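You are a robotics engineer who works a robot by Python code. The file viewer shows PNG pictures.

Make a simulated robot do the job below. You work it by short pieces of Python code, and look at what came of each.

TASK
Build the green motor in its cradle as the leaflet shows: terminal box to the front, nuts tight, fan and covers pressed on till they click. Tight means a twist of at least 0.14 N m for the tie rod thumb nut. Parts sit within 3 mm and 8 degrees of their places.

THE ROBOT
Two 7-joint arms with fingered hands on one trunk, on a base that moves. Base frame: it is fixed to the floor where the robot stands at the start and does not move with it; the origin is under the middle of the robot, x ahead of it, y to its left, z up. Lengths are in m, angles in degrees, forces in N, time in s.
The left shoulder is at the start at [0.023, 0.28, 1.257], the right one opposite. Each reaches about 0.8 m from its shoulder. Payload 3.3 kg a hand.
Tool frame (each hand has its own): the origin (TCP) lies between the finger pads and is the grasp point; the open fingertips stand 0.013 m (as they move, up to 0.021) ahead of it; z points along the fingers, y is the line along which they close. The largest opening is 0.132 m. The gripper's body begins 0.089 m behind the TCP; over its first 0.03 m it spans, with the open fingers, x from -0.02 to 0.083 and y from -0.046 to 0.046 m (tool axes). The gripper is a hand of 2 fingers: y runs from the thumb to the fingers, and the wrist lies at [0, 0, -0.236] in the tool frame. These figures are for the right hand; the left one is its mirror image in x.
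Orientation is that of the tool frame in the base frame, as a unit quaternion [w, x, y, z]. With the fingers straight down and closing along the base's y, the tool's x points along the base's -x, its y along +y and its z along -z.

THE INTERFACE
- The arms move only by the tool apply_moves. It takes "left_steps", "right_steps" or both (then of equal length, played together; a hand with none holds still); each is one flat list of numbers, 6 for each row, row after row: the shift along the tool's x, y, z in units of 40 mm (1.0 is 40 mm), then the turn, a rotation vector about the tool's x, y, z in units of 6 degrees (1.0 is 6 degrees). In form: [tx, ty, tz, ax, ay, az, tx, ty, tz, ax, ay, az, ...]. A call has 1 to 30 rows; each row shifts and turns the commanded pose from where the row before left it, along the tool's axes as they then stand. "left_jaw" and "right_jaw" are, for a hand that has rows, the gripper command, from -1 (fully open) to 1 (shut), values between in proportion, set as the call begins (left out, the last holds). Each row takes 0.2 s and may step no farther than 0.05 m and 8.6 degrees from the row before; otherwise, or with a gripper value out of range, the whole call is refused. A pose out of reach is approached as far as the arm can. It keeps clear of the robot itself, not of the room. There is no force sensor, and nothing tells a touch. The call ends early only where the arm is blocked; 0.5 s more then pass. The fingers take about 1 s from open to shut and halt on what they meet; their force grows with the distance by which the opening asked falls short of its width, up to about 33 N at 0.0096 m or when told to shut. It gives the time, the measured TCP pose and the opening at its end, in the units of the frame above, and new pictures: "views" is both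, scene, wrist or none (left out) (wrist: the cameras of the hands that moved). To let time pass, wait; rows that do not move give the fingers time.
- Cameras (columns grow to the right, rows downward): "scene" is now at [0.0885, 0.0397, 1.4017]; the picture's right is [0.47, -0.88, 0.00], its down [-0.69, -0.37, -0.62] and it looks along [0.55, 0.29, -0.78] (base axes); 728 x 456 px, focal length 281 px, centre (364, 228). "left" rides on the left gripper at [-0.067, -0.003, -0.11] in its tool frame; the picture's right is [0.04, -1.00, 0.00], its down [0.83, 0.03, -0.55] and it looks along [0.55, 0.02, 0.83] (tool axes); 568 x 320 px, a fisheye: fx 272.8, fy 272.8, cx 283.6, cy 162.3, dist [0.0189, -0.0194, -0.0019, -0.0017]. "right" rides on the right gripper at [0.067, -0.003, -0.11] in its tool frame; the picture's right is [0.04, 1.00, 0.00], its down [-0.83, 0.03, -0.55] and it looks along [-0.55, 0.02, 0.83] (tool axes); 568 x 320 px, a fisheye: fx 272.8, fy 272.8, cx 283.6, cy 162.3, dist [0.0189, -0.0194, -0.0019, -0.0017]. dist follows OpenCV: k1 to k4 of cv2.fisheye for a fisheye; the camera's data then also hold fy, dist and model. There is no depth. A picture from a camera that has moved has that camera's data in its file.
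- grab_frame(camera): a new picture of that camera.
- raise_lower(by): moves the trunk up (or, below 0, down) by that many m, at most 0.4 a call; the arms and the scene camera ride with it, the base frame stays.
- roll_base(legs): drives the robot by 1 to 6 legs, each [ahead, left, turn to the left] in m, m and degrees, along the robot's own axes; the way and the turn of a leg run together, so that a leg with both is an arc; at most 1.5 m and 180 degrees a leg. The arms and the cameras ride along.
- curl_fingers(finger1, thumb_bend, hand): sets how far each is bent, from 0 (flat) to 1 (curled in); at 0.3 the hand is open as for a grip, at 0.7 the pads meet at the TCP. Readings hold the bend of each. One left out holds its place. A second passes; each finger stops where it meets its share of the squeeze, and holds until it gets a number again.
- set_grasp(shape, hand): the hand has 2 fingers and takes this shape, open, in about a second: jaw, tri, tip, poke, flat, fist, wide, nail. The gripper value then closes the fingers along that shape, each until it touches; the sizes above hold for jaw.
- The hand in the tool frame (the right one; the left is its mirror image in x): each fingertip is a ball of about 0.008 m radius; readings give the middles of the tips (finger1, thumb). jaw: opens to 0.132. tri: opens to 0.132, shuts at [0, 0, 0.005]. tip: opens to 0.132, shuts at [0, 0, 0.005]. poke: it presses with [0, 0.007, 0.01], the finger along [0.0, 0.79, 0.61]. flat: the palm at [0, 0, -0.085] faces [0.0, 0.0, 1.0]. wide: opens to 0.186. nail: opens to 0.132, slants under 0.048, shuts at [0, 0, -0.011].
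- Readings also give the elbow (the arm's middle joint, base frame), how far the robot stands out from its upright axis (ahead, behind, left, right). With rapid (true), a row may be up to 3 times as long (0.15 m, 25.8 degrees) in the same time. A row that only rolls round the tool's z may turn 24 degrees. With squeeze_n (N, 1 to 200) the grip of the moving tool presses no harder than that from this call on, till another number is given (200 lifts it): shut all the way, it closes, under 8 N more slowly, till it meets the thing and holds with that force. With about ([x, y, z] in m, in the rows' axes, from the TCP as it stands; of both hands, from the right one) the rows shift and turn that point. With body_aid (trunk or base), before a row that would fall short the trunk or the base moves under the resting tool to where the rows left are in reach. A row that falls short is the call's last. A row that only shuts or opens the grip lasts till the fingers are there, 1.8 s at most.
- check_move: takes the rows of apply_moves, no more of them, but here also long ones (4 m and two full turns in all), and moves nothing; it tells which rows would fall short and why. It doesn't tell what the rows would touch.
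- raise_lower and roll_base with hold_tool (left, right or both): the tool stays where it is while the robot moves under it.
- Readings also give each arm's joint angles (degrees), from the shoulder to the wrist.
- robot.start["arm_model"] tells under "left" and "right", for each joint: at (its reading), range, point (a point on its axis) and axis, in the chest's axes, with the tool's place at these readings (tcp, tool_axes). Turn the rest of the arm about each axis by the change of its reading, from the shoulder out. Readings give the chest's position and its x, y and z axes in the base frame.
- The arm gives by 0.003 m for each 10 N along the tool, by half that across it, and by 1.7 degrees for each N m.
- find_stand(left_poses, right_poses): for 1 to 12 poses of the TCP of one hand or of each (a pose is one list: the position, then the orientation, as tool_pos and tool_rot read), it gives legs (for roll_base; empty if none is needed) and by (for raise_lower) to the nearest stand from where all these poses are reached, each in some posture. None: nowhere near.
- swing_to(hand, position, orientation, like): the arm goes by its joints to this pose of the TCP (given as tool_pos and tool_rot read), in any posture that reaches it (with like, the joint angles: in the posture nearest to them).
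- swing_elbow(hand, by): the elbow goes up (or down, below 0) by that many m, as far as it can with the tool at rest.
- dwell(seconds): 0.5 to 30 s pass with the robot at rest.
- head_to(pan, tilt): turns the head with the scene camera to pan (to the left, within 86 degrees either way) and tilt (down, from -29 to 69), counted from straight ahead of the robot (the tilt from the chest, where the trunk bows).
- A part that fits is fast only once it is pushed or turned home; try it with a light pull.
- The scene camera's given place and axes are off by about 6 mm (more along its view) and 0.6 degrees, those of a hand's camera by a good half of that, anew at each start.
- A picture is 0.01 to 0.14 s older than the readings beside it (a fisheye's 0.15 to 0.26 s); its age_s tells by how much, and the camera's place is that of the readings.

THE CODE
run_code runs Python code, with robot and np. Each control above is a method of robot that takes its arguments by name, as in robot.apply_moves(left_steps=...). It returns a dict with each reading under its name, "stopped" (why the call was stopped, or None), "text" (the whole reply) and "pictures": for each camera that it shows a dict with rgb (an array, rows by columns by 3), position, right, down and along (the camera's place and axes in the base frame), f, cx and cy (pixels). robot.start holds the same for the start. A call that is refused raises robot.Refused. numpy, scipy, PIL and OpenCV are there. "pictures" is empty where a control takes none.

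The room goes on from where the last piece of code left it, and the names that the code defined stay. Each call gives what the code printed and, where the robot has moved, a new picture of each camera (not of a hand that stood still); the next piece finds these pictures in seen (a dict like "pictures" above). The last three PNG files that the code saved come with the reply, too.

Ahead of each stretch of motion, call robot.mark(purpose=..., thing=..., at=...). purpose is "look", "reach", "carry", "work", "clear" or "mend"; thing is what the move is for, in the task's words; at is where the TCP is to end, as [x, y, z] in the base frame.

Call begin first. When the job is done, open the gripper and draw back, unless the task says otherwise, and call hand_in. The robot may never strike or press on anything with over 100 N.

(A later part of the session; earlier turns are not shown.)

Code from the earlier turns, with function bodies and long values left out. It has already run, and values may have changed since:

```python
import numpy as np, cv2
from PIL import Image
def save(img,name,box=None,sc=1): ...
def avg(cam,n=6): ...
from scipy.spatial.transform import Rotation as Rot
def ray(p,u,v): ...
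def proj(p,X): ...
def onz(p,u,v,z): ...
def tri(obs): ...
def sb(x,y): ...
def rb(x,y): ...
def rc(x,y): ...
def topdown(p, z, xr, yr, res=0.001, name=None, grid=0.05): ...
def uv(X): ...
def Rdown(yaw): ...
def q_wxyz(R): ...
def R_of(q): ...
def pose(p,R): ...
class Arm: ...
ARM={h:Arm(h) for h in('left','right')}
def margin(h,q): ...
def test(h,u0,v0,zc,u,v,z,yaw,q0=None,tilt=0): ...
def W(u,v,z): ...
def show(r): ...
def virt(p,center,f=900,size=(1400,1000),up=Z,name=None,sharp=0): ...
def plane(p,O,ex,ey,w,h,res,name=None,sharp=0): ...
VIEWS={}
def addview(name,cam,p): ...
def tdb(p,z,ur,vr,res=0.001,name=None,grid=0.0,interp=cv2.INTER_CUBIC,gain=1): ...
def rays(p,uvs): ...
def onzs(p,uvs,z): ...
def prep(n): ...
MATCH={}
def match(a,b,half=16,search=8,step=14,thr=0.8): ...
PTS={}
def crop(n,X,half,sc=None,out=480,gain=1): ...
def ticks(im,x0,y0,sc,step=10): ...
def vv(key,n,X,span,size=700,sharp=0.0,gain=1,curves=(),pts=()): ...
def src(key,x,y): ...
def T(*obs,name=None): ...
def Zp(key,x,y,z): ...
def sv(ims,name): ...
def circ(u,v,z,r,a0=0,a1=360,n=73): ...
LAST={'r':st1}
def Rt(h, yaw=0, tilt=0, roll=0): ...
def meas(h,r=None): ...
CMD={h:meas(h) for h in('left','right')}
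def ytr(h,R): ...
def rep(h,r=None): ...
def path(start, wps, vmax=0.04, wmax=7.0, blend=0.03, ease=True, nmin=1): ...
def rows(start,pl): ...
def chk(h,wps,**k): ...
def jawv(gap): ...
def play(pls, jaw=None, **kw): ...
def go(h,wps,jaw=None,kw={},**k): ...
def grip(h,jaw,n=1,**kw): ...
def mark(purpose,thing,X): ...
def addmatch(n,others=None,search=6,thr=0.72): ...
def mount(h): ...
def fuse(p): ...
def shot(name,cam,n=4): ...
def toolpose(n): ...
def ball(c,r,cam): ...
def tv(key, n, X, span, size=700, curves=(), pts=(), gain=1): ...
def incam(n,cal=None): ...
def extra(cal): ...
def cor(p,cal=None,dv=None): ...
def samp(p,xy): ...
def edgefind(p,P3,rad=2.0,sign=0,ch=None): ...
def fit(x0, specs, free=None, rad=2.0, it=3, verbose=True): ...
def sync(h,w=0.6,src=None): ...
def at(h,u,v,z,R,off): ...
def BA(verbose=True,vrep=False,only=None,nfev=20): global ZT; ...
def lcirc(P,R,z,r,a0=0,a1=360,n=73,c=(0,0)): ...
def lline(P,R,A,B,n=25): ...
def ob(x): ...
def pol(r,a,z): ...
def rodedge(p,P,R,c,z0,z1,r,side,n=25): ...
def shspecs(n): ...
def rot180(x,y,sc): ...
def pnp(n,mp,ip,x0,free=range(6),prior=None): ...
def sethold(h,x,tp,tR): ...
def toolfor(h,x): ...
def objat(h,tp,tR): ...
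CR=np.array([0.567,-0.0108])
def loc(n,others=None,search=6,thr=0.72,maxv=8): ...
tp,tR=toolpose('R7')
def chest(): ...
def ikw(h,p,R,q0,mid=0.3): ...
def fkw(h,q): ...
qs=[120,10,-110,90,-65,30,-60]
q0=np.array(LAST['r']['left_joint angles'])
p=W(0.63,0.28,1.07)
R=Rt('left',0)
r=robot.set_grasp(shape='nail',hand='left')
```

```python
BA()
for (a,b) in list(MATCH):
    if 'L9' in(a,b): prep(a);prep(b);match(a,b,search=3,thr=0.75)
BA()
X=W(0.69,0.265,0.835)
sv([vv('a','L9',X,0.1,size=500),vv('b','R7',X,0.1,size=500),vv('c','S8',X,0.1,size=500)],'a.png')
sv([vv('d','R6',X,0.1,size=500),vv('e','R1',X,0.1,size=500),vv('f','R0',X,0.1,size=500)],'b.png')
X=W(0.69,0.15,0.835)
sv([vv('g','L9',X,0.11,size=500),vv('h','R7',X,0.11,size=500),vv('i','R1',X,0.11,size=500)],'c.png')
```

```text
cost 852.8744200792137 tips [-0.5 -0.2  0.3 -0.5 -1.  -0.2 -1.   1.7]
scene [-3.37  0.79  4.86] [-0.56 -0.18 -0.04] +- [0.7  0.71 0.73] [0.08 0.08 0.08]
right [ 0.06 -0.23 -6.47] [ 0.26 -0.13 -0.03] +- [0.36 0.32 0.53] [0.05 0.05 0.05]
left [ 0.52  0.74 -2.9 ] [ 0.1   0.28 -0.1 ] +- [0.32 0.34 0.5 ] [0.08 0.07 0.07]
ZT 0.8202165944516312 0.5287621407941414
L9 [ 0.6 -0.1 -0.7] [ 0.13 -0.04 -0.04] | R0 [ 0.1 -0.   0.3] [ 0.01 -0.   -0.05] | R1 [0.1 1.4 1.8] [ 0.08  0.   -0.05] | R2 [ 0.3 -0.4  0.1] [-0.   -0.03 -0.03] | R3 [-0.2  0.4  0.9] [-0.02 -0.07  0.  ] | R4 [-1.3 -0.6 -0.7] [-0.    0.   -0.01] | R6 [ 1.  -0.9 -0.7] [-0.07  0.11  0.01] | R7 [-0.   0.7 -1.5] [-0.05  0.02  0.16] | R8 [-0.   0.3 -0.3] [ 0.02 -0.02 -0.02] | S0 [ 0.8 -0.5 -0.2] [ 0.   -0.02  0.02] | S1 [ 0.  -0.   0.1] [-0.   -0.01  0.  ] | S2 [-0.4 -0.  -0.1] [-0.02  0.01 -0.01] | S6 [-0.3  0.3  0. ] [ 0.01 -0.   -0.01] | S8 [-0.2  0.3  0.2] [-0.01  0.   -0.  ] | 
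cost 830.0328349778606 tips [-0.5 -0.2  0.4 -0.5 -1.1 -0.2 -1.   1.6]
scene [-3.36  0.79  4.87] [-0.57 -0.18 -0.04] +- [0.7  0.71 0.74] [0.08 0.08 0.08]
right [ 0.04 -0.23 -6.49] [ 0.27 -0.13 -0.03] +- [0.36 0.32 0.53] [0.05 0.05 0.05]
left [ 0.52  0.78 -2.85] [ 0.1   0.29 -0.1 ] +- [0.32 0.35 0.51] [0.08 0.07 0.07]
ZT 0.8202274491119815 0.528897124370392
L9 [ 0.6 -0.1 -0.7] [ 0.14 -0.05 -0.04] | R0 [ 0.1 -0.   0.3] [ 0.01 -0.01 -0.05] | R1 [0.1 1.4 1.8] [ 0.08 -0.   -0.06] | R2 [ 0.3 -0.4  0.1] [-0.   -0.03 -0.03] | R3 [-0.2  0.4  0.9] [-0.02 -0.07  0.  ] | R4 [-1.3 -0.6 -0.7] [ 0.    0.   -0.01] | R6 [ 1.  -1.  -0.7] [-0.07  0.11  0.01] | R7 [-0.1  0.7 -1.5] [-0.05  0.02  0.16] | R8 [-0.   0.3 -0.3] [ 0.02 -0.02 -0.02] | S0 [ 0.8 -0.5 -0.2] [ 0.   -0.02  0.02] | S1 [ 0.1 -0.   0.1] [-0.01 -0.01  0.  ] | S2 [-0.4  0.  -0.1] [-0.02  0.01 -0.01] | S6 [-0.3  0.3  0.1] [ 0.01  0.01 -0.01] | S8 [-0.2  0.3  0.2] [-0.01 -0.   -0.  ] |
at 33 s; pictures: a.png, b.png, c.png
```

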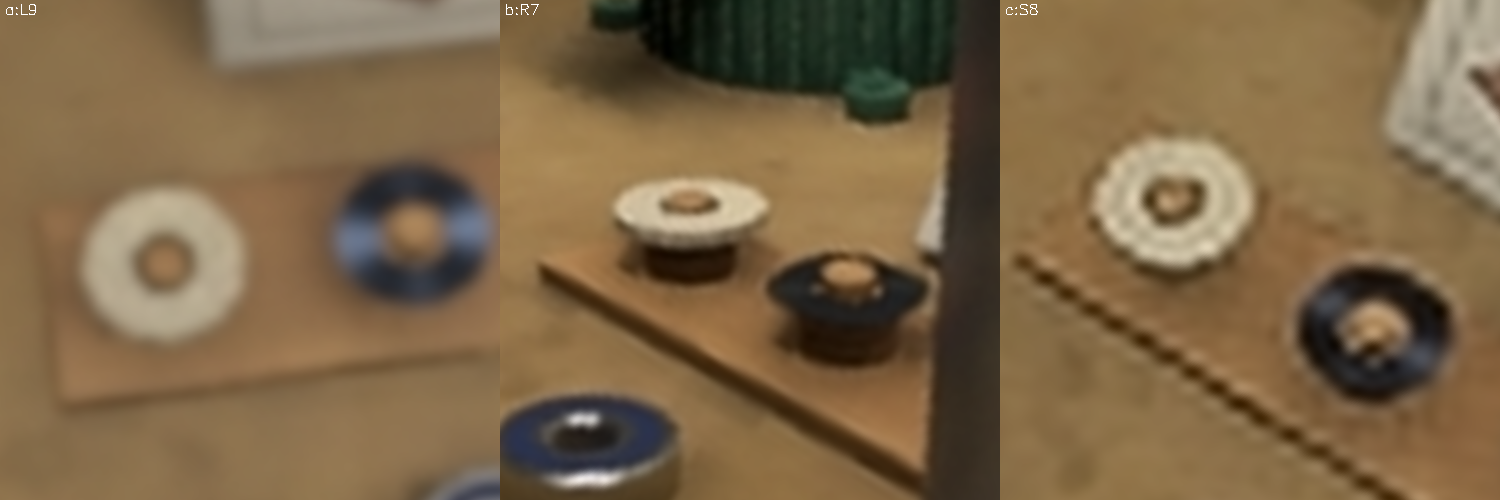

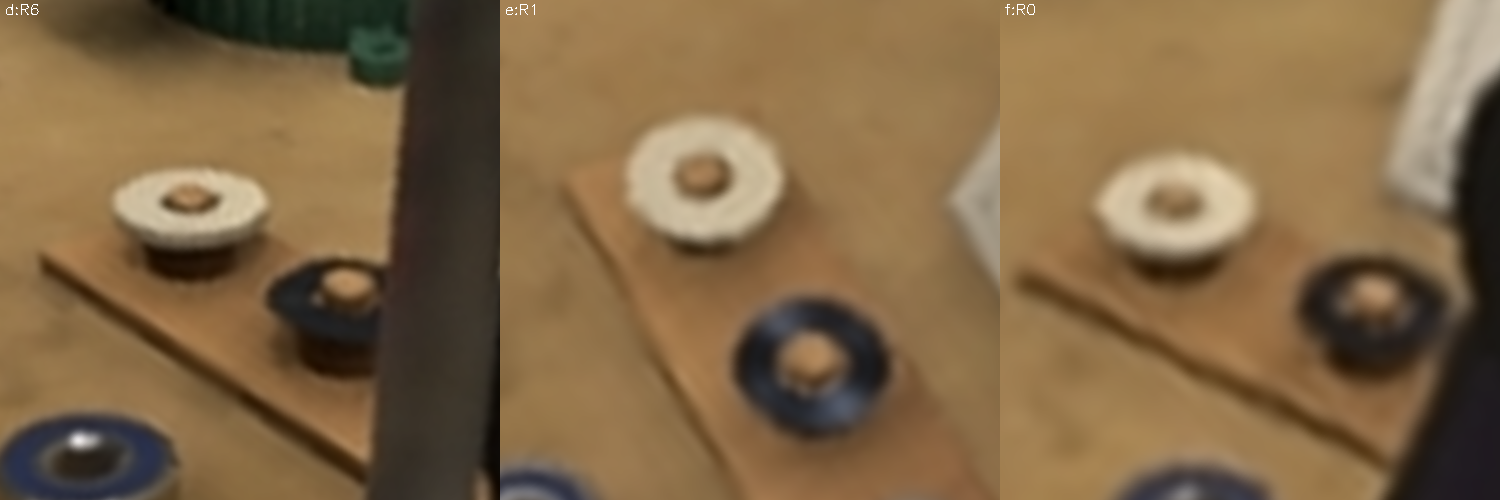

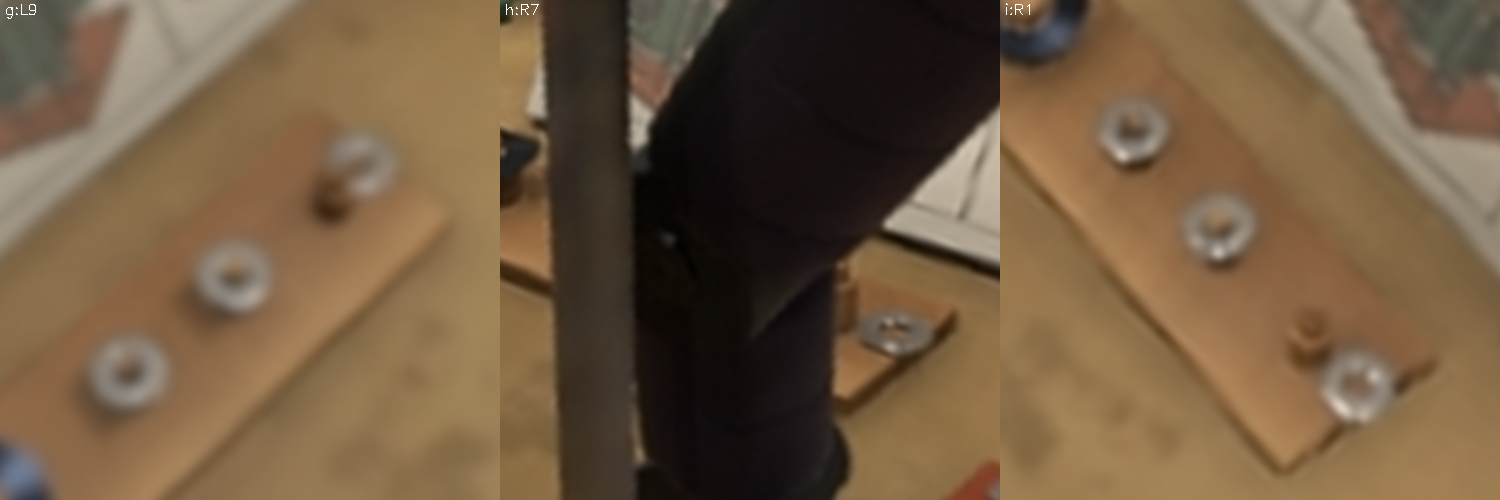

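```python
print('felt',T(('a',164,263),('b',190,206),('c',174,201),('d',190,202),('e',204,177),('f',176,203)))
print('wave',T(('a',411,237),('b',347,287),('c',375,332),('e',312,366),('f',372,310)))
print('w1',T(('g',129,372),('i',134,131)),'w2',T(('g',235,276),('i',219,228)),'w3',T(('g',360,165),('h',396,331),('i',358,386)))
print('board corner',T(('a',61,402),('b',40,262),('d',41,256),('e',65,177),('f',19,270)))
print('peg3 top',T(('g',342,178),('i',311,323)))
fe=fit([0.6885,0.283,0.838,0.015],[('L9',lambda x:circ(*x))]+[(n,lambda x:circ(*x,-30,150)) for n in['R1','R6','R7']]+[('S8',lambda x:circ(*x,-50,130))],rad=2.5)
cs=[circ(*fe),circ(fe[0],fe[1],fe[2]-0.003,fe[3])]
sv([vv('a',n,W(*fe[:3]),0.05,size=500,curves=cs) for n in['L9','R7','R6']],'a.png')
```

```text
felt (array([0.6879, 0.2824, 0.8398]), array([ 0. , -0. ,  0.1,  0. ,  0. , -0.1,  0. , -0. , -0. , -0.1, -0. , -0. ]))
wave (array([0.6875, 0.2326, 0.8375]), array([-0.3,  0.2, -0.2, -0.6, -0.1, -0. ,  0.2, -0.1,  0.1,  0.2]))
w1 (array([0.6876, 0.1895, 0.837 ]), array([ 0.,  0.,  0., -0.])) w2 (array([0.6873, 0.1577, 0.8371]), array([ 0. ,  0.1,  0. , -0. ])) w3 (array([0.6904, 0.1128, 0.8269]), array([-0.2,  0.3,  0.2, -0.5,  0.1,  0. ]))
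board corner (array([0.6667, 0.3066, 0.8247]), array([ 0.1, -0.3, -0.2, -0. , -0. ,  0.2, -0. , -0. ,  0.1,  0.1]))
peg3 top (array([0.6863, 0.1252, 0.8412]), array([ 0.1,  0.6,  0. , -0.5]))
fit [0.6879 0.2825 0.8403 0.0156] n [73, 73, 73, 73, 73] mad [0.1, 0.08, 0.07, 0.07, 0.08]
at 33 s; pictures: a.png
```

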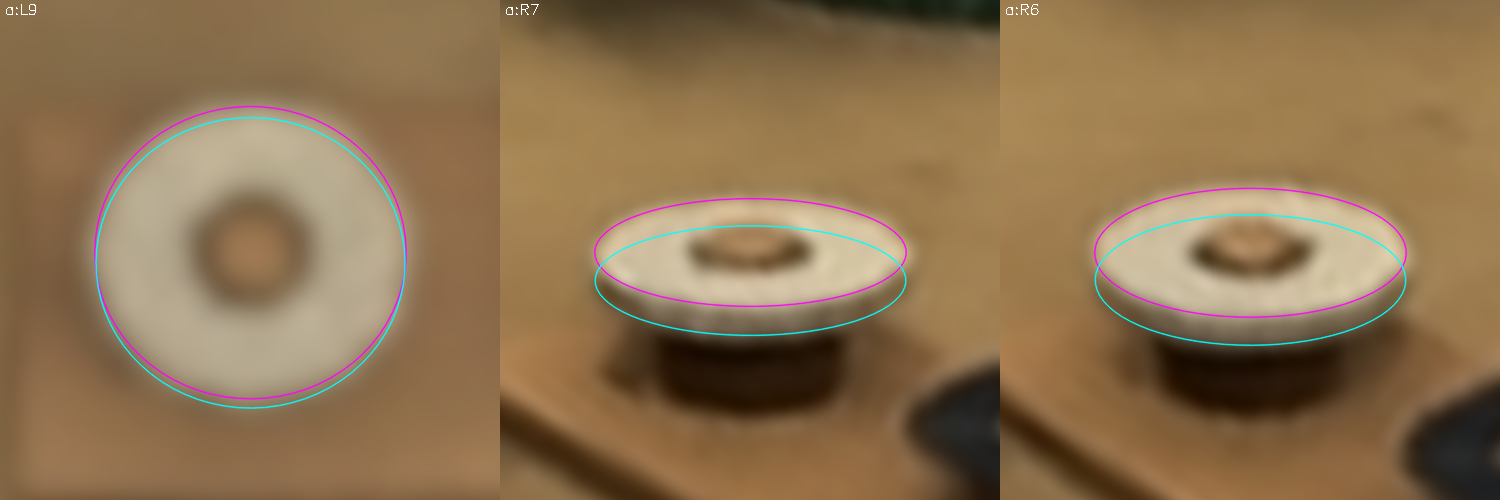

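```python
sync('left',0.6,toolpose('L9'))
FE=fe[:2].copy(); R=Rt('left',-40)
wps=[(W(0.675,0.2825,0.94),Rt('left',-34)),(W(*FE,0.868),R)]
chk('left',wps)
r=go('left',wps,jaw=jawv(0.042),vmax=0.035,blend=0.04)
print(r['left_bend'])
shot('L10','left',8); loc('L10')
save(VIEWS['L10']['rgb'][::-1,::-1],'a.png',None,2.6)
shot('S10','scene',2); save(VIEWS['S10'],'b.png',(250,130,410,280),6)
```

```text
9 rows: every row is in reach
left fingertips at the last pose, as now bent (base frame): [[0.565, 0.378, 0.863], [0.629, 0.512, 0.863]]
left t 35.2 stop None uvz [0.6882 0.2838 0.8672] ytr [-39.95   0.09   0.14] err mm [ 0.3  1.3 -0.8] deg [ 0.14  0.09 -0.05] gap 0.0382 tips [[0.0001, 0.0255, -0.0128], [0.0005, -0.0291, -0.0109]] q [98.8, 33.9, -126.4, 91.8, -57.8, 5.5, 17.5]
[0.65, 0.45]
L10 matches [('S1', 47), ('S8', 46), ('L9', 46), ('S2', 44), ('S6', 43), ('R1', 40), ('L1', 36), ('S0', 34)]
S0 L10 34 0.61 | S1 L10 47 0.51 | R1 L10 40 0.52 | L1 L10 36 0.60 | S2 L10 44 0.48 | S6 L10 43 0.40 | S8 L10 46 0.41 | L9 L10 46 0.63 | 
L10 [-1.5  1.7 -0.1] [ 0.54 -0.2  -0.18] | 
tool [0.6868 0.2815 0.8672] [-39.91  -0.48  -0.19]
at 35 s; pictures: scene, left, a.png, b.png
```

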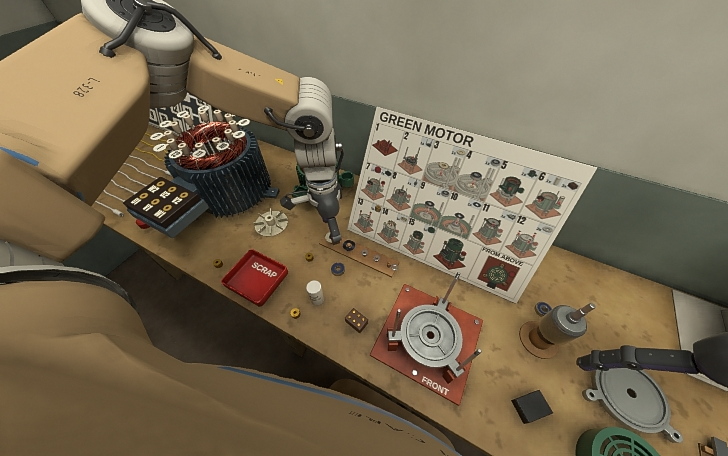

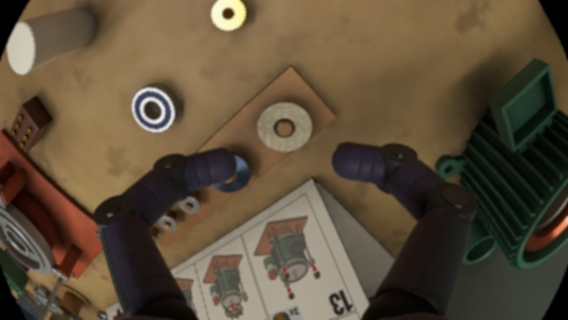

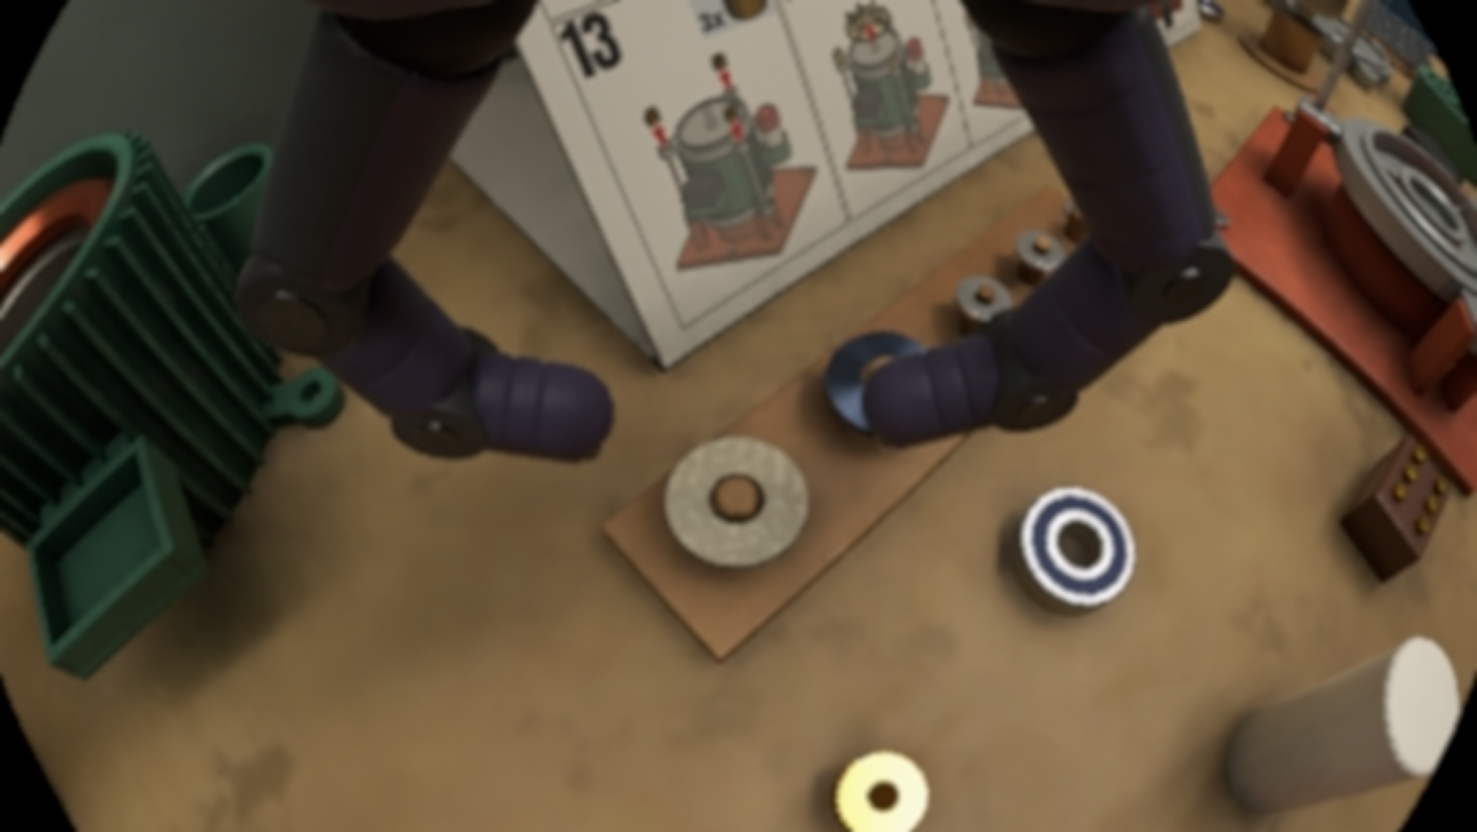

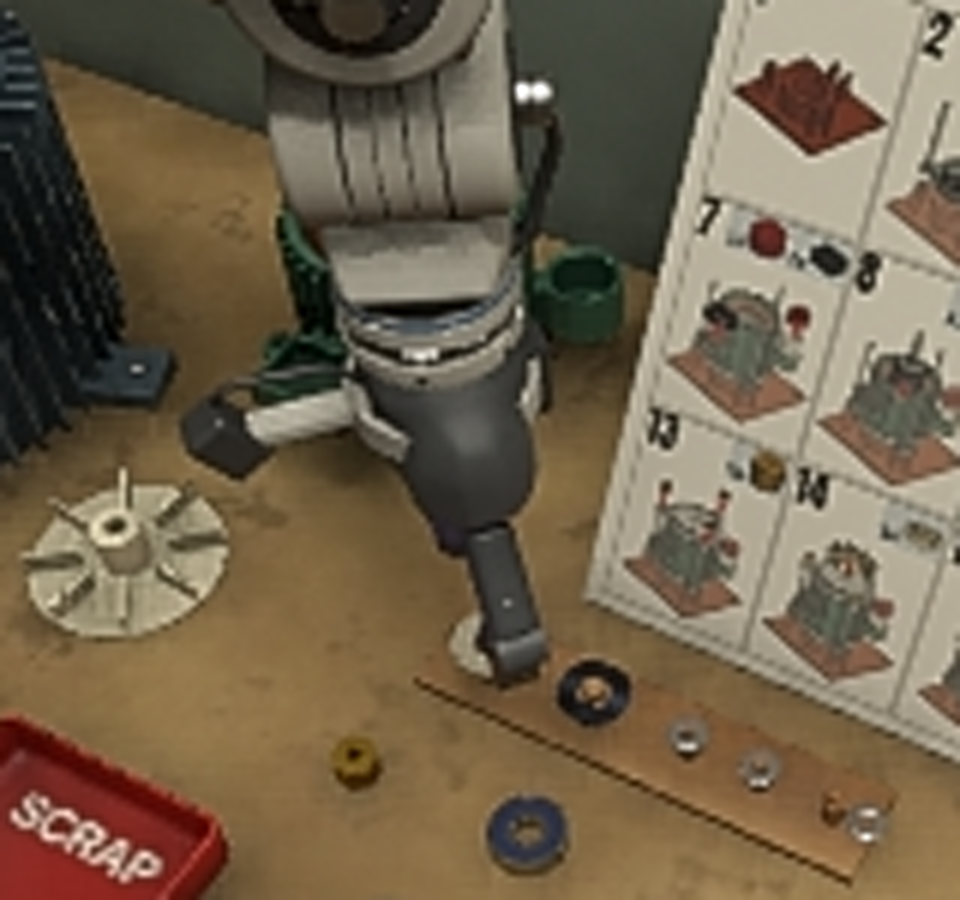

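```python
vv('a','L9',W(0.69,0.265,0.835),0.1,size=500);vv('b','R7',W(0.69,0.265,0.835),0.1,size=500);vv('c','S8',W(0.69,0.265,0.835),0.1,size=500)
PTS['board']=[src('a',61,402),src('b',40,262),src('d',41,256),src('e',65,177),('L10',*rot180(604,527,2.6))]
BA()
for (a,b) in list(MATCH):
    if 'L10' in(a,b): prep(a);prep(b);match(a,b,search=3,thr=0.75)
BA()
def sidev(n,x=0.0,name=None,yr=(-0.1,0.1),zr=(-0.1,0.03),res=0.00015,gain=1.8,curves=()):
    p=incam(n); ys=np.arange(yr[0],yr[1],res); zs=np.arange(zr[0],zr[1],res); A,B=np.meshgrid(ys,zs)
    P=np.stack([np.full(A.size,x),A.ravel(),B.ravel()],1); m=proj(p,P).reshape(*A.shape,2).astype(np.float32)
    im=np.clip(cv2.remap(p['rgb'],m[...,0],m[...,1],cv2.INTER_CUBIC)*float(gain),0,255).astype(np.uint8); ov=im.copy()
    for g in np.arange(np.ceil(yr[0]*100)/100,yr[1],0.01): c=int((g-yr[0])/res); cv2.line(ov,(c,0),(c,im.shape[0]),(0,255,255),1); cv2.putText(im,'%d'%round(g*1e3),(c+2,12),0,0.42,(255,255,255),1)
    for g in np.arange(np.ceil(zr[0]*100)/100,zr[1],0.01): c=int((g-zr[0])/res); cv2.line(ov,(0,c),(im.shape[1],c),(0,255,255),1); cv2.putText(im,'%d'%round(g*1e3),(2,c-2),0,0.42,(255,255,255),1)
    im=cv2.addWeighted(im,0.8,ov,0.2,0)
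    for i,c in enumerate(curves):
        d=c-p['position']; X=p['position']+d*((x-p['position'][0])/d[:,0])[:,None]
        cv2.polylines(im,[np.round(np.stack([(X[:,1]-yr[0])/res,(X[:,2]-zr[0])/res],1)*16).astype(np.int32)],False,(255,0,255),1,cv2.LINE_AA,4)
    if name: Image.fromarray(im).save(name)
    return im
def tipcurves(n): return [ball(np.array(t),0.008,incam(n)) for t in VIEWS[n]['read'][VIEWS[n]['cam']+'_fingertips']]
sidev('L10',0,'a.png',curves=tipcurves('L10'))
fe=fit(fe,[('L10',lambda x:circ(*x)),('L9',lambda x:circ(*x))]+[(n,lambda x:circ(*x,-30,150)) for n in['R1','R6','R7']],rad=2.5)
tp,tR=toolpose('L10'); print(uv(tp),tR.inv().apply(W(*fe[:3])-tp))
```

```text
cost 1717.6895094704719 tips [-0.4 -0.1 -0.  -0.4 -0.5 -0.6 -0.5  1.5]
scene [-3.23  0.61  4.83] [-0.58 -0.22 -0.04] +- [0.69 0.7  0.73] [0.07 0.08 0.08]
right [ 0.11 -0.29 -6.17] [ 0.26 -0.12 -0.03] +- [0.35 0.31 0.51] [0.05 0.05 0.05]
left [ 0.25  1.28 -2.87] [ 0.25  0.26 -0.16] +- [0.29 0.33 0.44] [0.07 0.06 0.07]
ZT 0.8197882781908283 0.4889194306053357
L9 [ 1.3 -0.2 -0.6] [0.04 0.01 0.01] | R0 [ 0.  -0.   0.1] [ 0.02  0.01 -0.06] | R1 [0.1 1.6 1.7] [ 0.09  0.01 -0.05] | R2 [ 0.3 -0.5  0.2] [-0.01 -0.03 -0.03] | R3 [-0.2  0.4  1.1] [-0.02 -0.07  0.  ] | R4 [-1.3 -0.6 -0.5] [-0.   -0.   -0.01] | R6 [ 1.1 -1.  -0.7] [-0.07  0.11  0.02] | R7 [ 0.1  0.6 -1.5] [-0.04  0.02  0.16] | R8 [-0.1  0.3 -0.3] [ 0.02 -0.01 -0.02] | S0 [ 1.  -0.4 -0.4] [ 0.   -0.02  0.01] | S1 [ 0.  -0.1  0.2] [-0.01 -0.    0.01] | S2 [-0.5  0.1 -0.1] [-0.01  0.02 -0.01] | S6 [-0.3  0.2  0.2] [-0.    0.   -0.01] | S8 [-0.2  0.2  0.2] [-0.01 -0.    0.  ] | 
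cost 1653.5291326755164 tips [-0.5 -0.1 -0.  -0.5 -0.6 -0.6 -0.4  1.5]
scene [-3.35  0.76  4.84] [-0.56 -0.21 -0.04] +- [0.69 0.7  0.73] [0.07 0.08 0.08]
right [ 0.12 -0.28 -6.21] [ 0.26 -0.12 -0.04] +- [0.35 0.31 0.51] [0.05 0.05 0.05]
left [ 0.29  1.3  -2.77] [ 0.25  0.25 -0.16] +- [0.29 0.33 0.45] [0.07 0.06 0.07]
ZT 0.8198238762565985 0.49037706506804385
L9 [ 1.2 -0.3 -0.7] [0.03 0.01 0.01] | R0 [ 0.1 -0.1  0.2] [ 0.02  0.01 -0.06] | R1 [0.2 1.5 1.7] [ 0.08  0.01 -0.05] | R2 [ 0.3 -0.4  0.2] [-0.01 -0.03 -0.03] | R3 [-0.2  0.4  1. ] [-0.02 -0.07  0.  ] | R4 [-1.3 -0.6 -0.5] [-0.   -0.   -0.01] | R6 [ 1.1 -1.  -0.7] [-0.07  0.11  0.02] | R7 [ 0.1  0.6 -1.5] [-0.04  0.02  0.16] | R8 [-0.1  0.3 -0.3] [ 0.02 -0.01 -0.02] | S0 [ 0.9 -0.5 -0.3] [-0.   -0.02  0.02] | S1 [ 0.  -0.1  0.2] [-0.01 -0.01  0.  ] | S2 [-0.4  0.1 -0. ] [-0.01  0.02 -0.01] | S6 [-0.3  0.3  0.1] [ 0.01  0.   -0.02] | S8 [-0.2  0.2  0.2] [-0.01 -0.   -0.  ] | 
fit [0.6882 0.2833 0.8397 0.0156] n [73, 73, 73, 73, 73] mad [0.09, 0.18, 0.07, 0.06, 0.07]
[0.687  0.2824 0.8669] [ 0.0005 -0.0015  0.0272]
at 35 s; pictures: a.png
```

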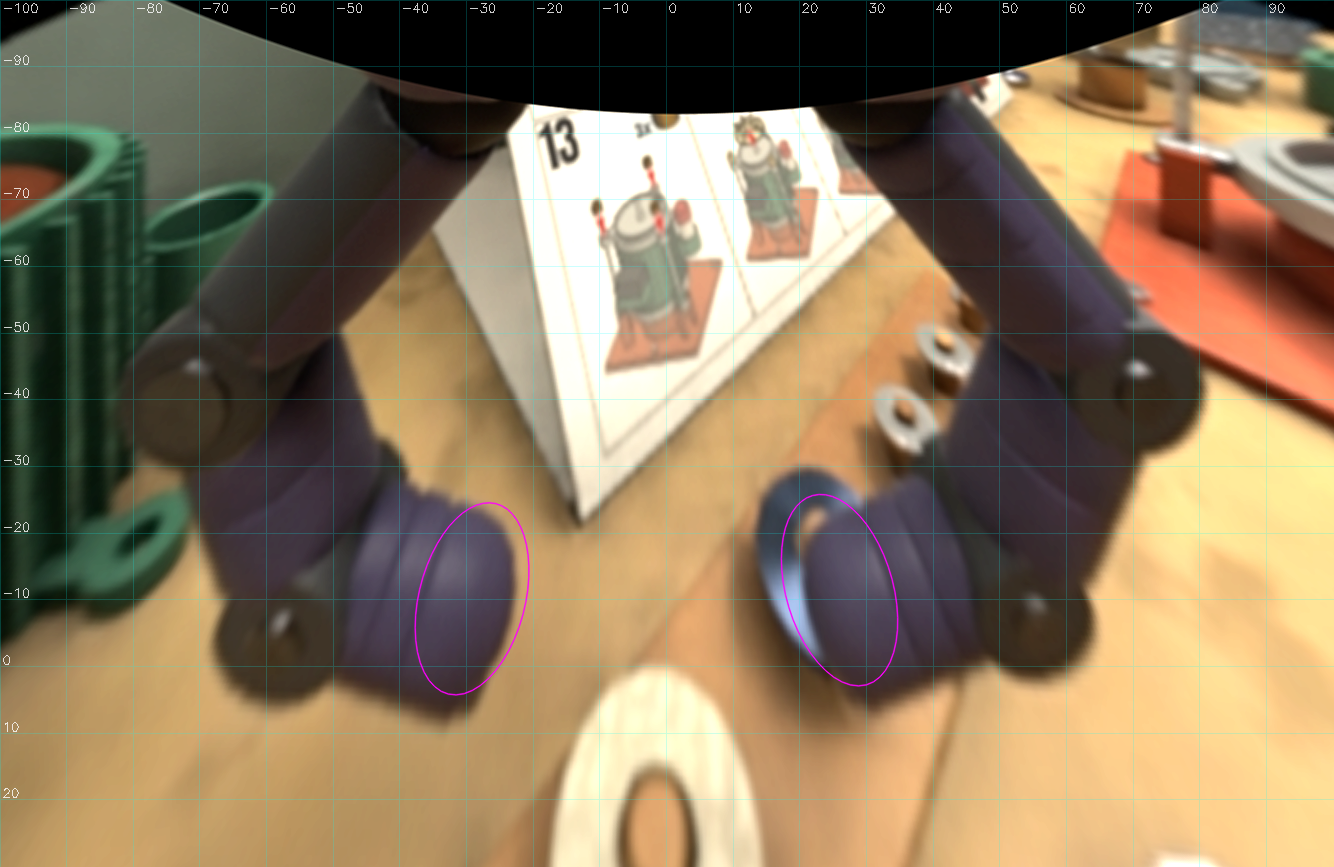

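```python
PTS['board'][-1]=('L10',*rot180(719,660,2.6))
BA()
fe=fit(fe,[('L10',lambda x:circ(*x)),('L9',lambda x:circ(*x))]+[(n,lambda x:circ(*x,-30,150)) for n in['R1','R6','R7']],rad=2.5)
tp,tR=toolpose('L10'); print(uv(tp),ytr('left',tR),tR.inv().apply(W(*fe[:3])-tp))
CMD['left']=(tp,CMD['left'][1])
R=Rt('left',-40)
r=go('left',[(at('left',*fe[:3],R,[0,-0.001,-0.0103]),R)],vmax=0.012)
r=grip('left',1.0,squeeze_n=5)
shot('L11','left',6)
sidev('L11',0,'a.png',yr=(-0.06,0.06),zr=(-0.05,0.03),res=0.0001,curves=tipcurves('L11'),gain=1.4)
```

```text
cost 994.7630164361411 tips [-0.5 -0.1 -0.  -0.4 -0.6 -0.7 -0.5  1.4]
scene [-3.32  0.84  4.81] [-0.56 -0.21 -0.04] +- [0.69 0.7  0.73] [0.07 0.08 0.08]
right [ 0.1  -0.3  -6.21] [ 0.26 -0.12 -0.04] +- [0.35 0.31 0.51] [0.05 0.05 0.05]
left [ 0.31  1.31 -2.79] [ 0.25  0.25 -0.16] +- [0.28 0.33 0.45] [0.07 0.06 0.07]
ZT 0.8198223088884601 0.49101294465827106
L9 [ 1.2 -0.3 -0.7] [0.03 0.02 0.01] | R0 [ 0.  -0.1  0.2] [ 0.02  0.01 -0.06] | R1 [0.2 1.5 1.7] [ 0.08  0.01 -0.05] | R2 [ 0.3 -0.5  0.2] [-0.01 -0.03 -0.03] | R3 [-0.2  0.4  1. ] [-0.02 -0.07  0.  ] | R4 [-1.3 -0.5 -0.5] [-0.   -0.   -0.01] | R6 [ 1.1 -1.  -0.8] [-0.07  0.11  0.01] | R7 [ 0.1  0.6 -1.5] [-0.04  0.02  0.16] | R8 [-0.1  0.3 -0.3] [ 0.02 -0.01 -0.02] | S0 [ 0.9 -0.5 -0.3] [-0.01 -0.02  0.02] | S1 [ 0.  -0.1  0.1] [-0.01 -0.01  0.  ] | S2 [-0.4  0.1 -0. ] [-0.01  0.01 -0.01] | S6 [-0.4  0.3  0.1] [ 0.01  0.   -0.01] | S8 [-0.2  0.2  0.2] [-0.01 -0.   -0.  ] | 
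fit [0.6882 0.2833 0.8397 0.0156] n [73, 73, 73, 73, 73] mad [0.11, 0.17, 0.07, 0.07, 0.07]
[0.6871 0.2823 0.8669] [-39.96  -0.36  -0.17] [ 0.0005 -0.0015  0.0272]
left t 36.6 stop None uvz [0.6873 0.2828 0.8296] ytr [-39.95   0.22   0.05] err mm [-0.2  0.3  0.2] deg [ 0.05  0.22 -0.05] gap 0.0393 tips [[0.0002, 0.0293, -0.0107], [-0.0003, -0.0304, -0.0109]] q [91.7, 33.2, -123.9, 86.8, -56.5, 2.3, 14.3]
left t 37.9 stop None uvz [0.6874 0.2828 0.8301] ytr [-39.95   0.2    0.16] err mm [-0.1  0.3  0.7] deg [ 0.16  0.2  -0.05] gap 0.0261 tips [[0.0001, 0.0192, -0.0114], [0.0008, -0.0228, -0.0113]] q [91.8, 33.3, -123.9, 86.9, -56.5, 2.3, 14.3]
at 38 s; pictures: scene, left, a.png
```

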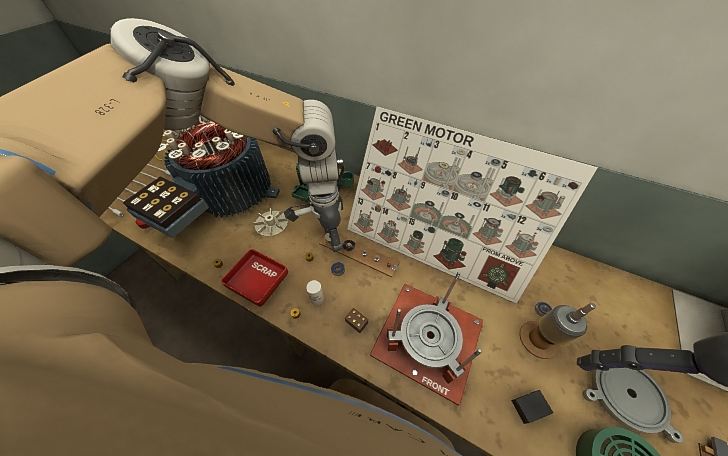

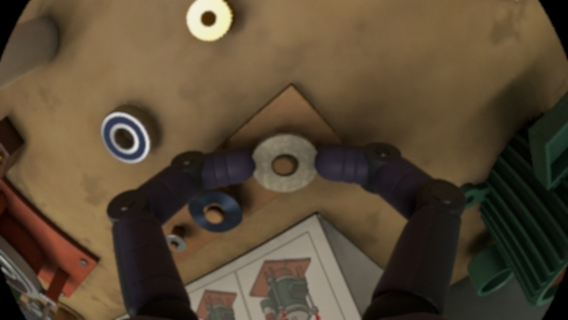

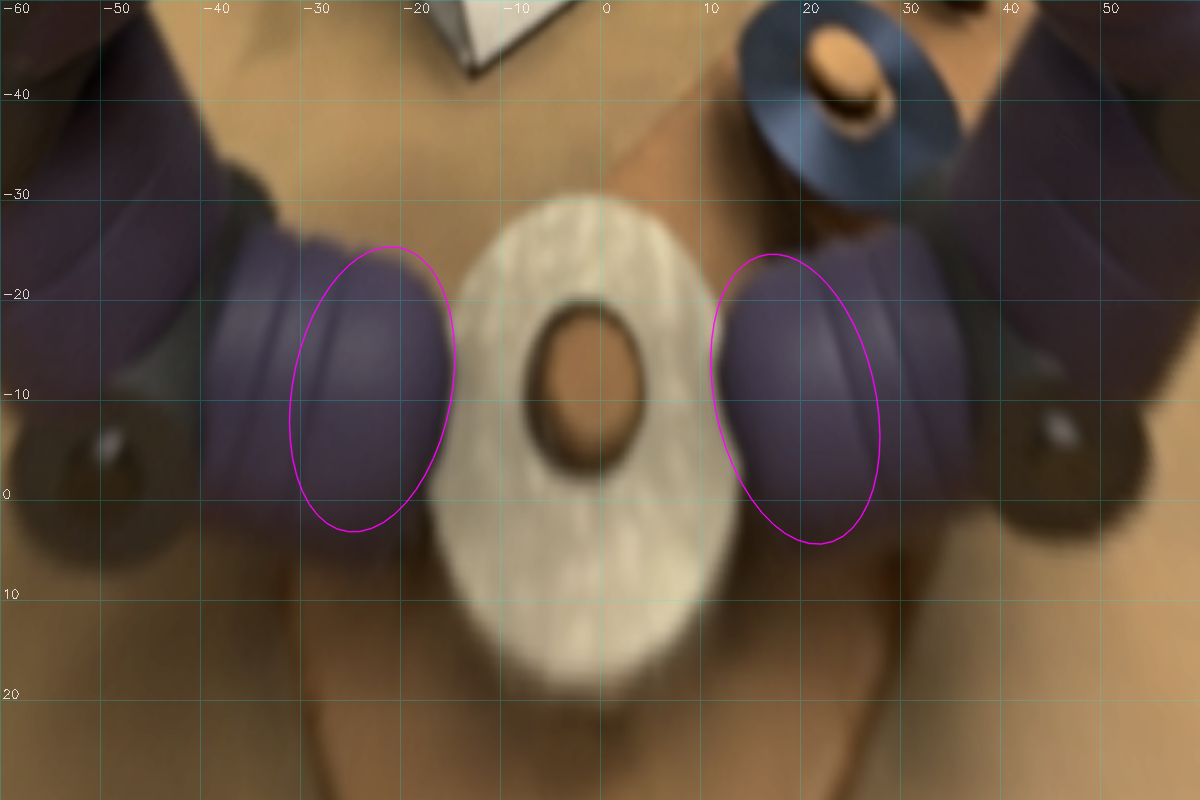

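```python
mark('carry','felt washer',W(*CR,0.875))
p,R=CMD['left']
r=go('left',[(p+[0,0,0.032],R)],vmax=0.008)
shot('L12','left',6)
sidev('L12',0,'a.png',yr=(-0.06,0.06),zr=(-0.05,0.03),res=0.0001,curves=tipcurves('L12'),gain=1.4)
def tcirc(x,r,dz=0,a0=0,a1=360,n=73):
    # circle in the tool frame; x = centre(3), rotvec xy(2); angle 0 = tool +x
    return lcirc(np.array(x[:3]),Rot.from_rotvec([x[3],x[4],0]),dz,r,a0,a1,n)
for n in('L11','L12'):
    xx=fit([0.0005,-0.0015,-0.0103,0,0],[(incam(n),lambda x:tcirc(x,0.0156,0,-55,55)),(incam(n),lambda x:tcirc(x,0.0156,0,125,235)),(incam(n),lambda x:tcirc(x,0.0063))],free=[0,1,2],rad=3)
```

```text
left t 39.6 stop None uvz [0.6888 0.2836 0.863 ] ytr [-39.95   0.22   0.05] err mm [1.2 1.1 1.6] deg [ 0.05  0.22 -0.05] gap 0.0247 tips [[0.0005, 0.018, -0.012], [-0.0007, -0.0216, -0.0114]] q [96.2, 35.0, -122.3, 90.7, -60.5, 3.9, 15.7]
fit [ 0.0013 -0.0015 -0.0099  0.      0.    ] n [73, 68, 73] mad [0.3, 0.5, 0.2]
fit [ 0.     -0.003  -0.0095  0.      0.    ] n [42, 53, 46] mad [0.63, 0.4, 0.25]
at 40 s; pictures: scene, left, a.png
```

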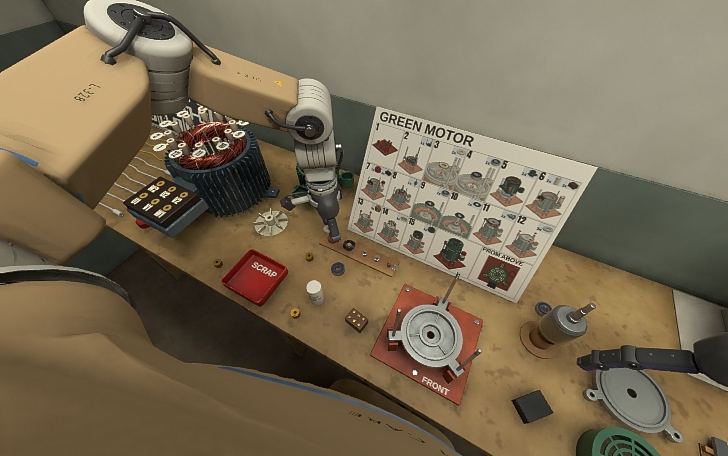

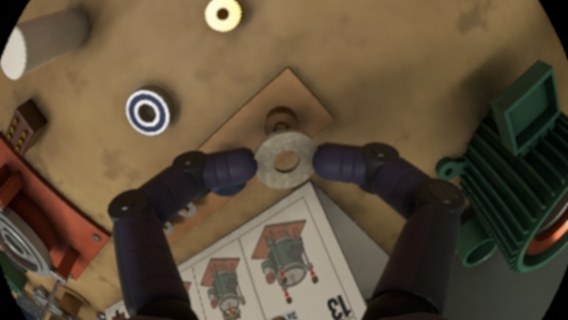

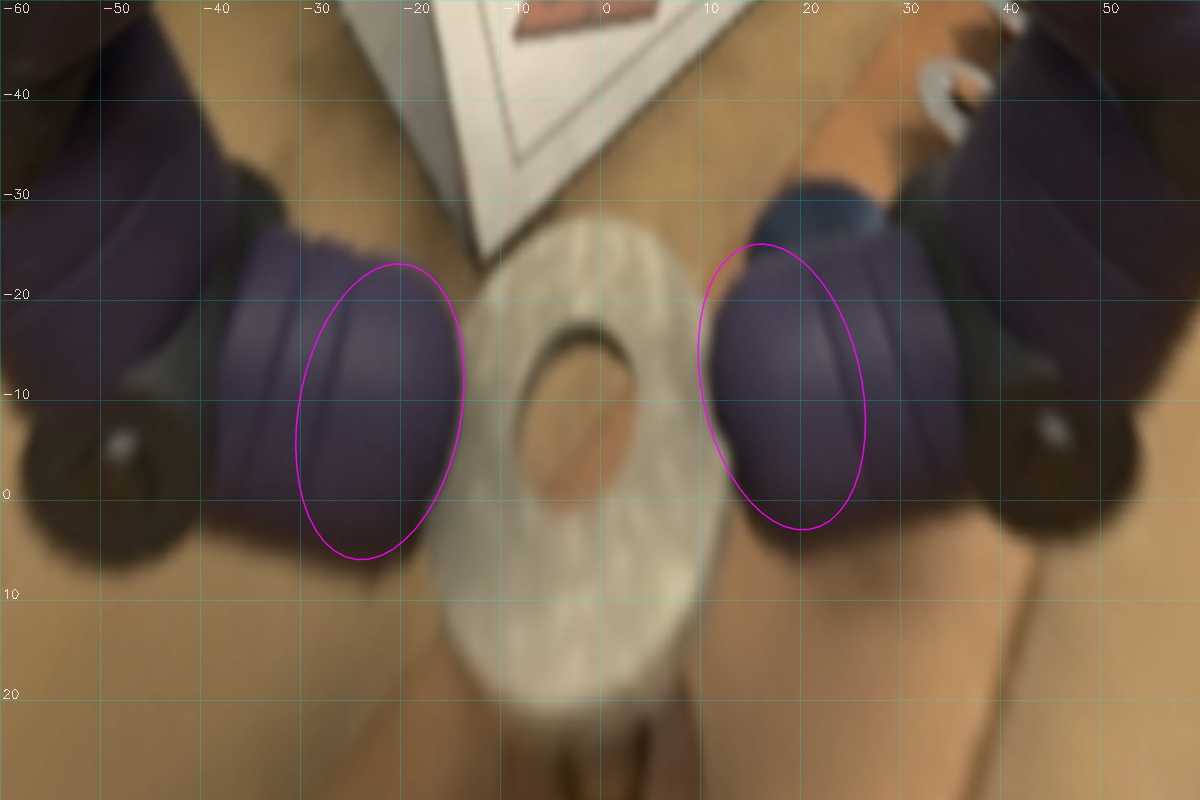

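```python
def tcurv(n,cs,name,X=[0,0,-0.008],span=0.06,gain=1.4):
    sv([tv('t',n,X,span,curves=cs,gain=gain),tv('t',n,X,span,gain=gain)],name)
n='L12'
for r0 in(0.2,-0.2):
    xx=fit([0.001,-0.003,-0.009,r0,0],[(incam(n),lambda x:tcirc(x,0.0156,0,-50,50)),(incam(n),lambda x:tcirc(x,0.0156,0,130,230)),(incam(n),lambda x:tcirc(x,0.0063,0,-80,80)),(incam(n),lambda x:tcirc(x,0.0063,0,100,260))],rad=3,it=5)
    print(np.degrees(xx[3:]))
    tcurv(n,[tcirc(xx,0.0156),tcirc(xx,0.0063),tcirc(xx,0.0156,0.003)],'a.png' if r0>0 else 'b.png')
```

```text
fit [ 0.0014 -0.0025 -0.0069 -0.2241 -0.0049] n [73, 73, 73, 68] mad [0.1, 0.11, 0.2, 0.12]
[-12.8396  -0.2815]
fit [ 0.0015 -0.0025 -0.0069 -0.2229 -0.0047] n [73, 73, 73, 68] mad [0.12, 0.13, 0.21, 0.11]
[-12.7688  -0.2691]
at 40 s; pictures: a.png, b.png
```

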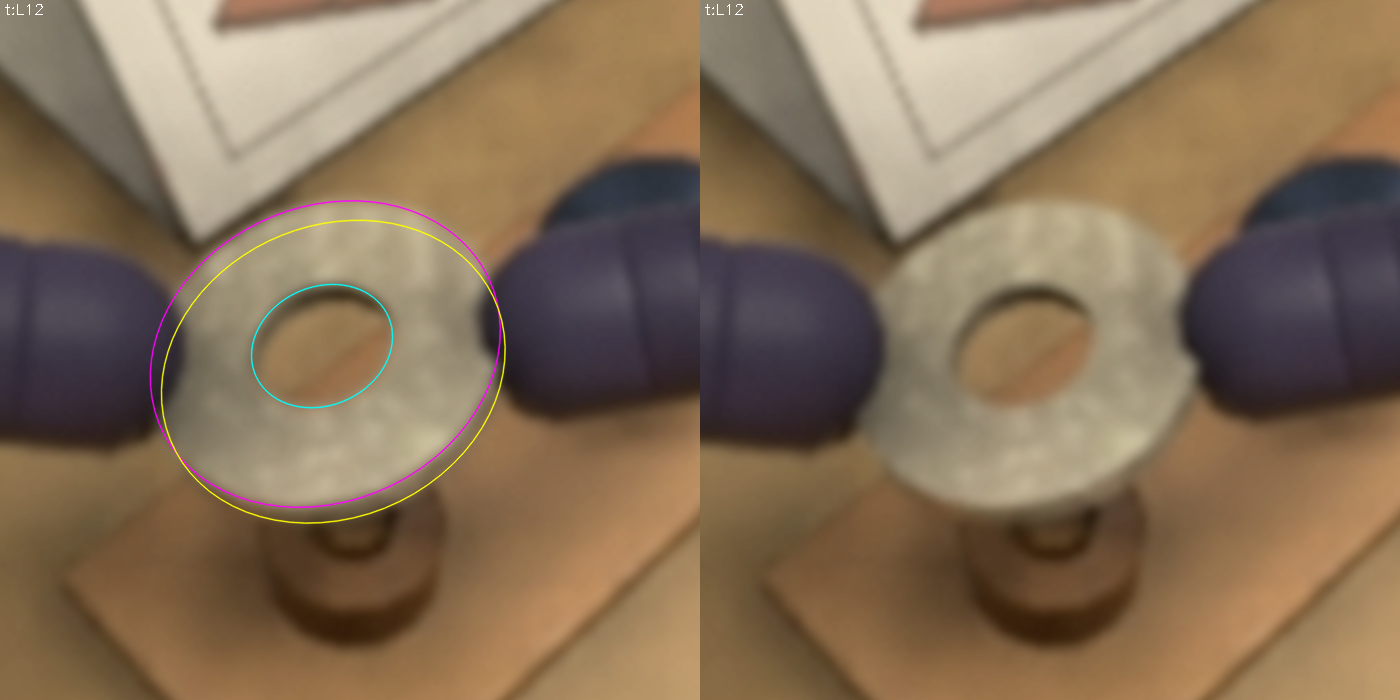

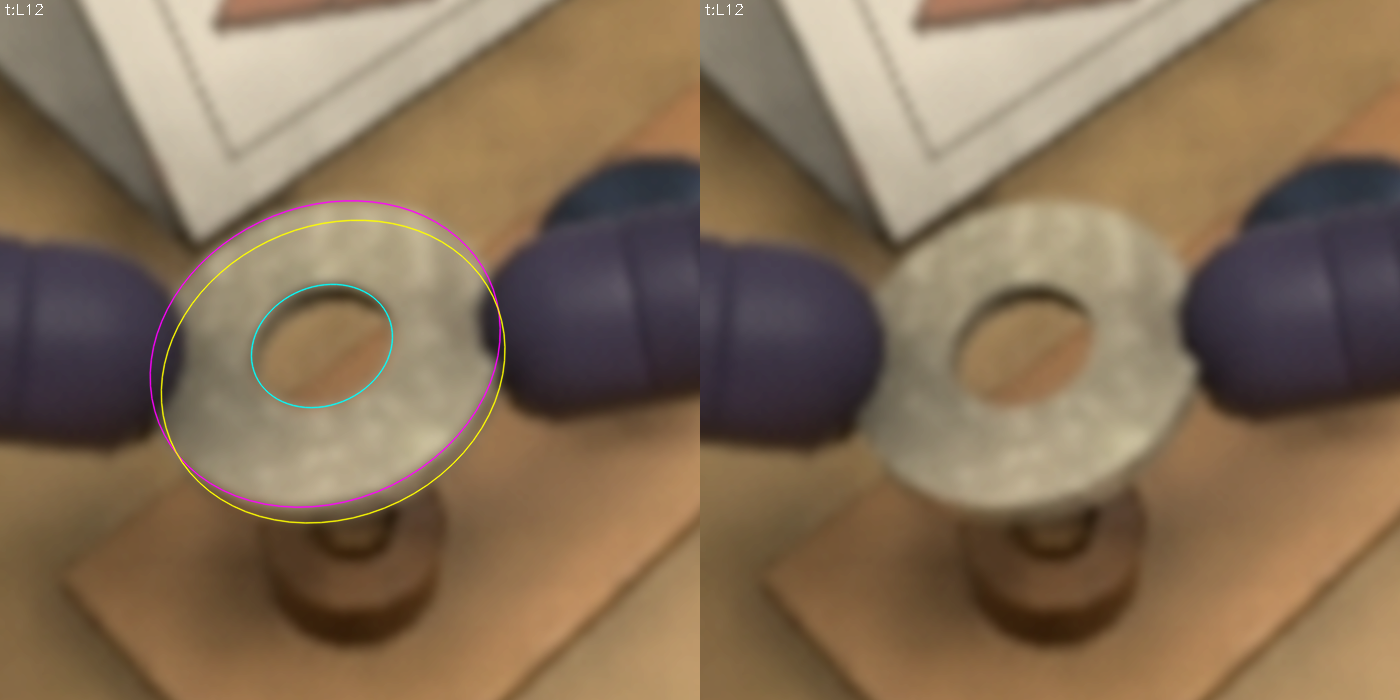

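```python
R=Rt('left',0)
off=np.array([0.0014,-0.0025,-0.0055])
wps=[(W(0.66,0.265,0.925),Rt('left',-28)),(W(0.572,0.17,0.935),Rt('left',-2)),(W(0.567,0.12,0.935),R),(at('left',*CR,0.935,R,off),R),(at('left',*CR,0.898,R,off),R)]
chk('left',wps)
r=go('left',wps,vmax=0.022,blend=0.025)
shot('L13','left',8); loc('L13'); shot('R13','right',4)
save(VIEWS['L13']['rgb'][::-1,::-1],'a.png',None,2.6)
n='L13'
def fitfelt(n,xx):
    xx=fit(xx,[(incam(n),lambda x:tcirc(x,0.0156,0,-50,50)),(incam(n),lambda x:tcirc(x,0.0156,0,130,230)),(incam(n),lambda x:tcirc(x,0.0063,0,-80,80)),(incam(n),lambda x:tcirc(x,0.0063,0,100,260))],rad=3,it=5)
    print(np.degrees(xx[3:])); return xx
xx=fitfelt(n,xx)
tcurv(n,[tcirc(xx,0.0156),tcirc(xx,0.0063),tcirc(xx,0.0156,0.003)],'b.png',span=0.08)
```

```text
13 rows: every row is in reach
left fingertips at the last pose, as now bent (base frame): [[0.557, 0.11, 0.905], [0.547, 0.149, 0.905]]
left t 44.9 stop None uvz [ 0.5657 -0.0135  0.8951] ytr [-0.05  0.14  0.21] err mm [ 0.1 -0.2  2.6] deg [0.21 0.14 0.05] gap 0.0241 tips [[-0.0004, 0.0195, -0.0117], [-0.0007, -0.0216, -0.0114]] q [95.7, -11.1, -110.0, 95.5, -68.8, 2.7, 106.3]
L13 matches [('S0', 79), ('S8', 76), ('S2', 76), ('S1', 76), ('R0', 70), ('R6', 68), ('S6', 57), ('R7', 57)]
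S0 L13 79 0.65 | R0 L13 70 0.50 | S1 L13 76 0.55 | S2 L13 76 0.56 | R6 L13 68 0.62 | R7 L13 57 0.73 | S6 L13 57 0.63 | S8 L13 76 0.60 | 
L13 [-0.1 -0.9 -0.3] [-0.17  0.07  0.04] | 
tool [ 0.5663 -0.0142  0.8949] [-0.08  0.26  0.25]
fit [ 0.001  -0.0021 -0.0078 -0.2256 -0.0262] n [65, 73, 73, 73] mad [0.1, 0.13, 0.13, 0.39]
[-12.9285  -1.4996]
at 45 s; pictures: scene, left, a.png, b.png
```

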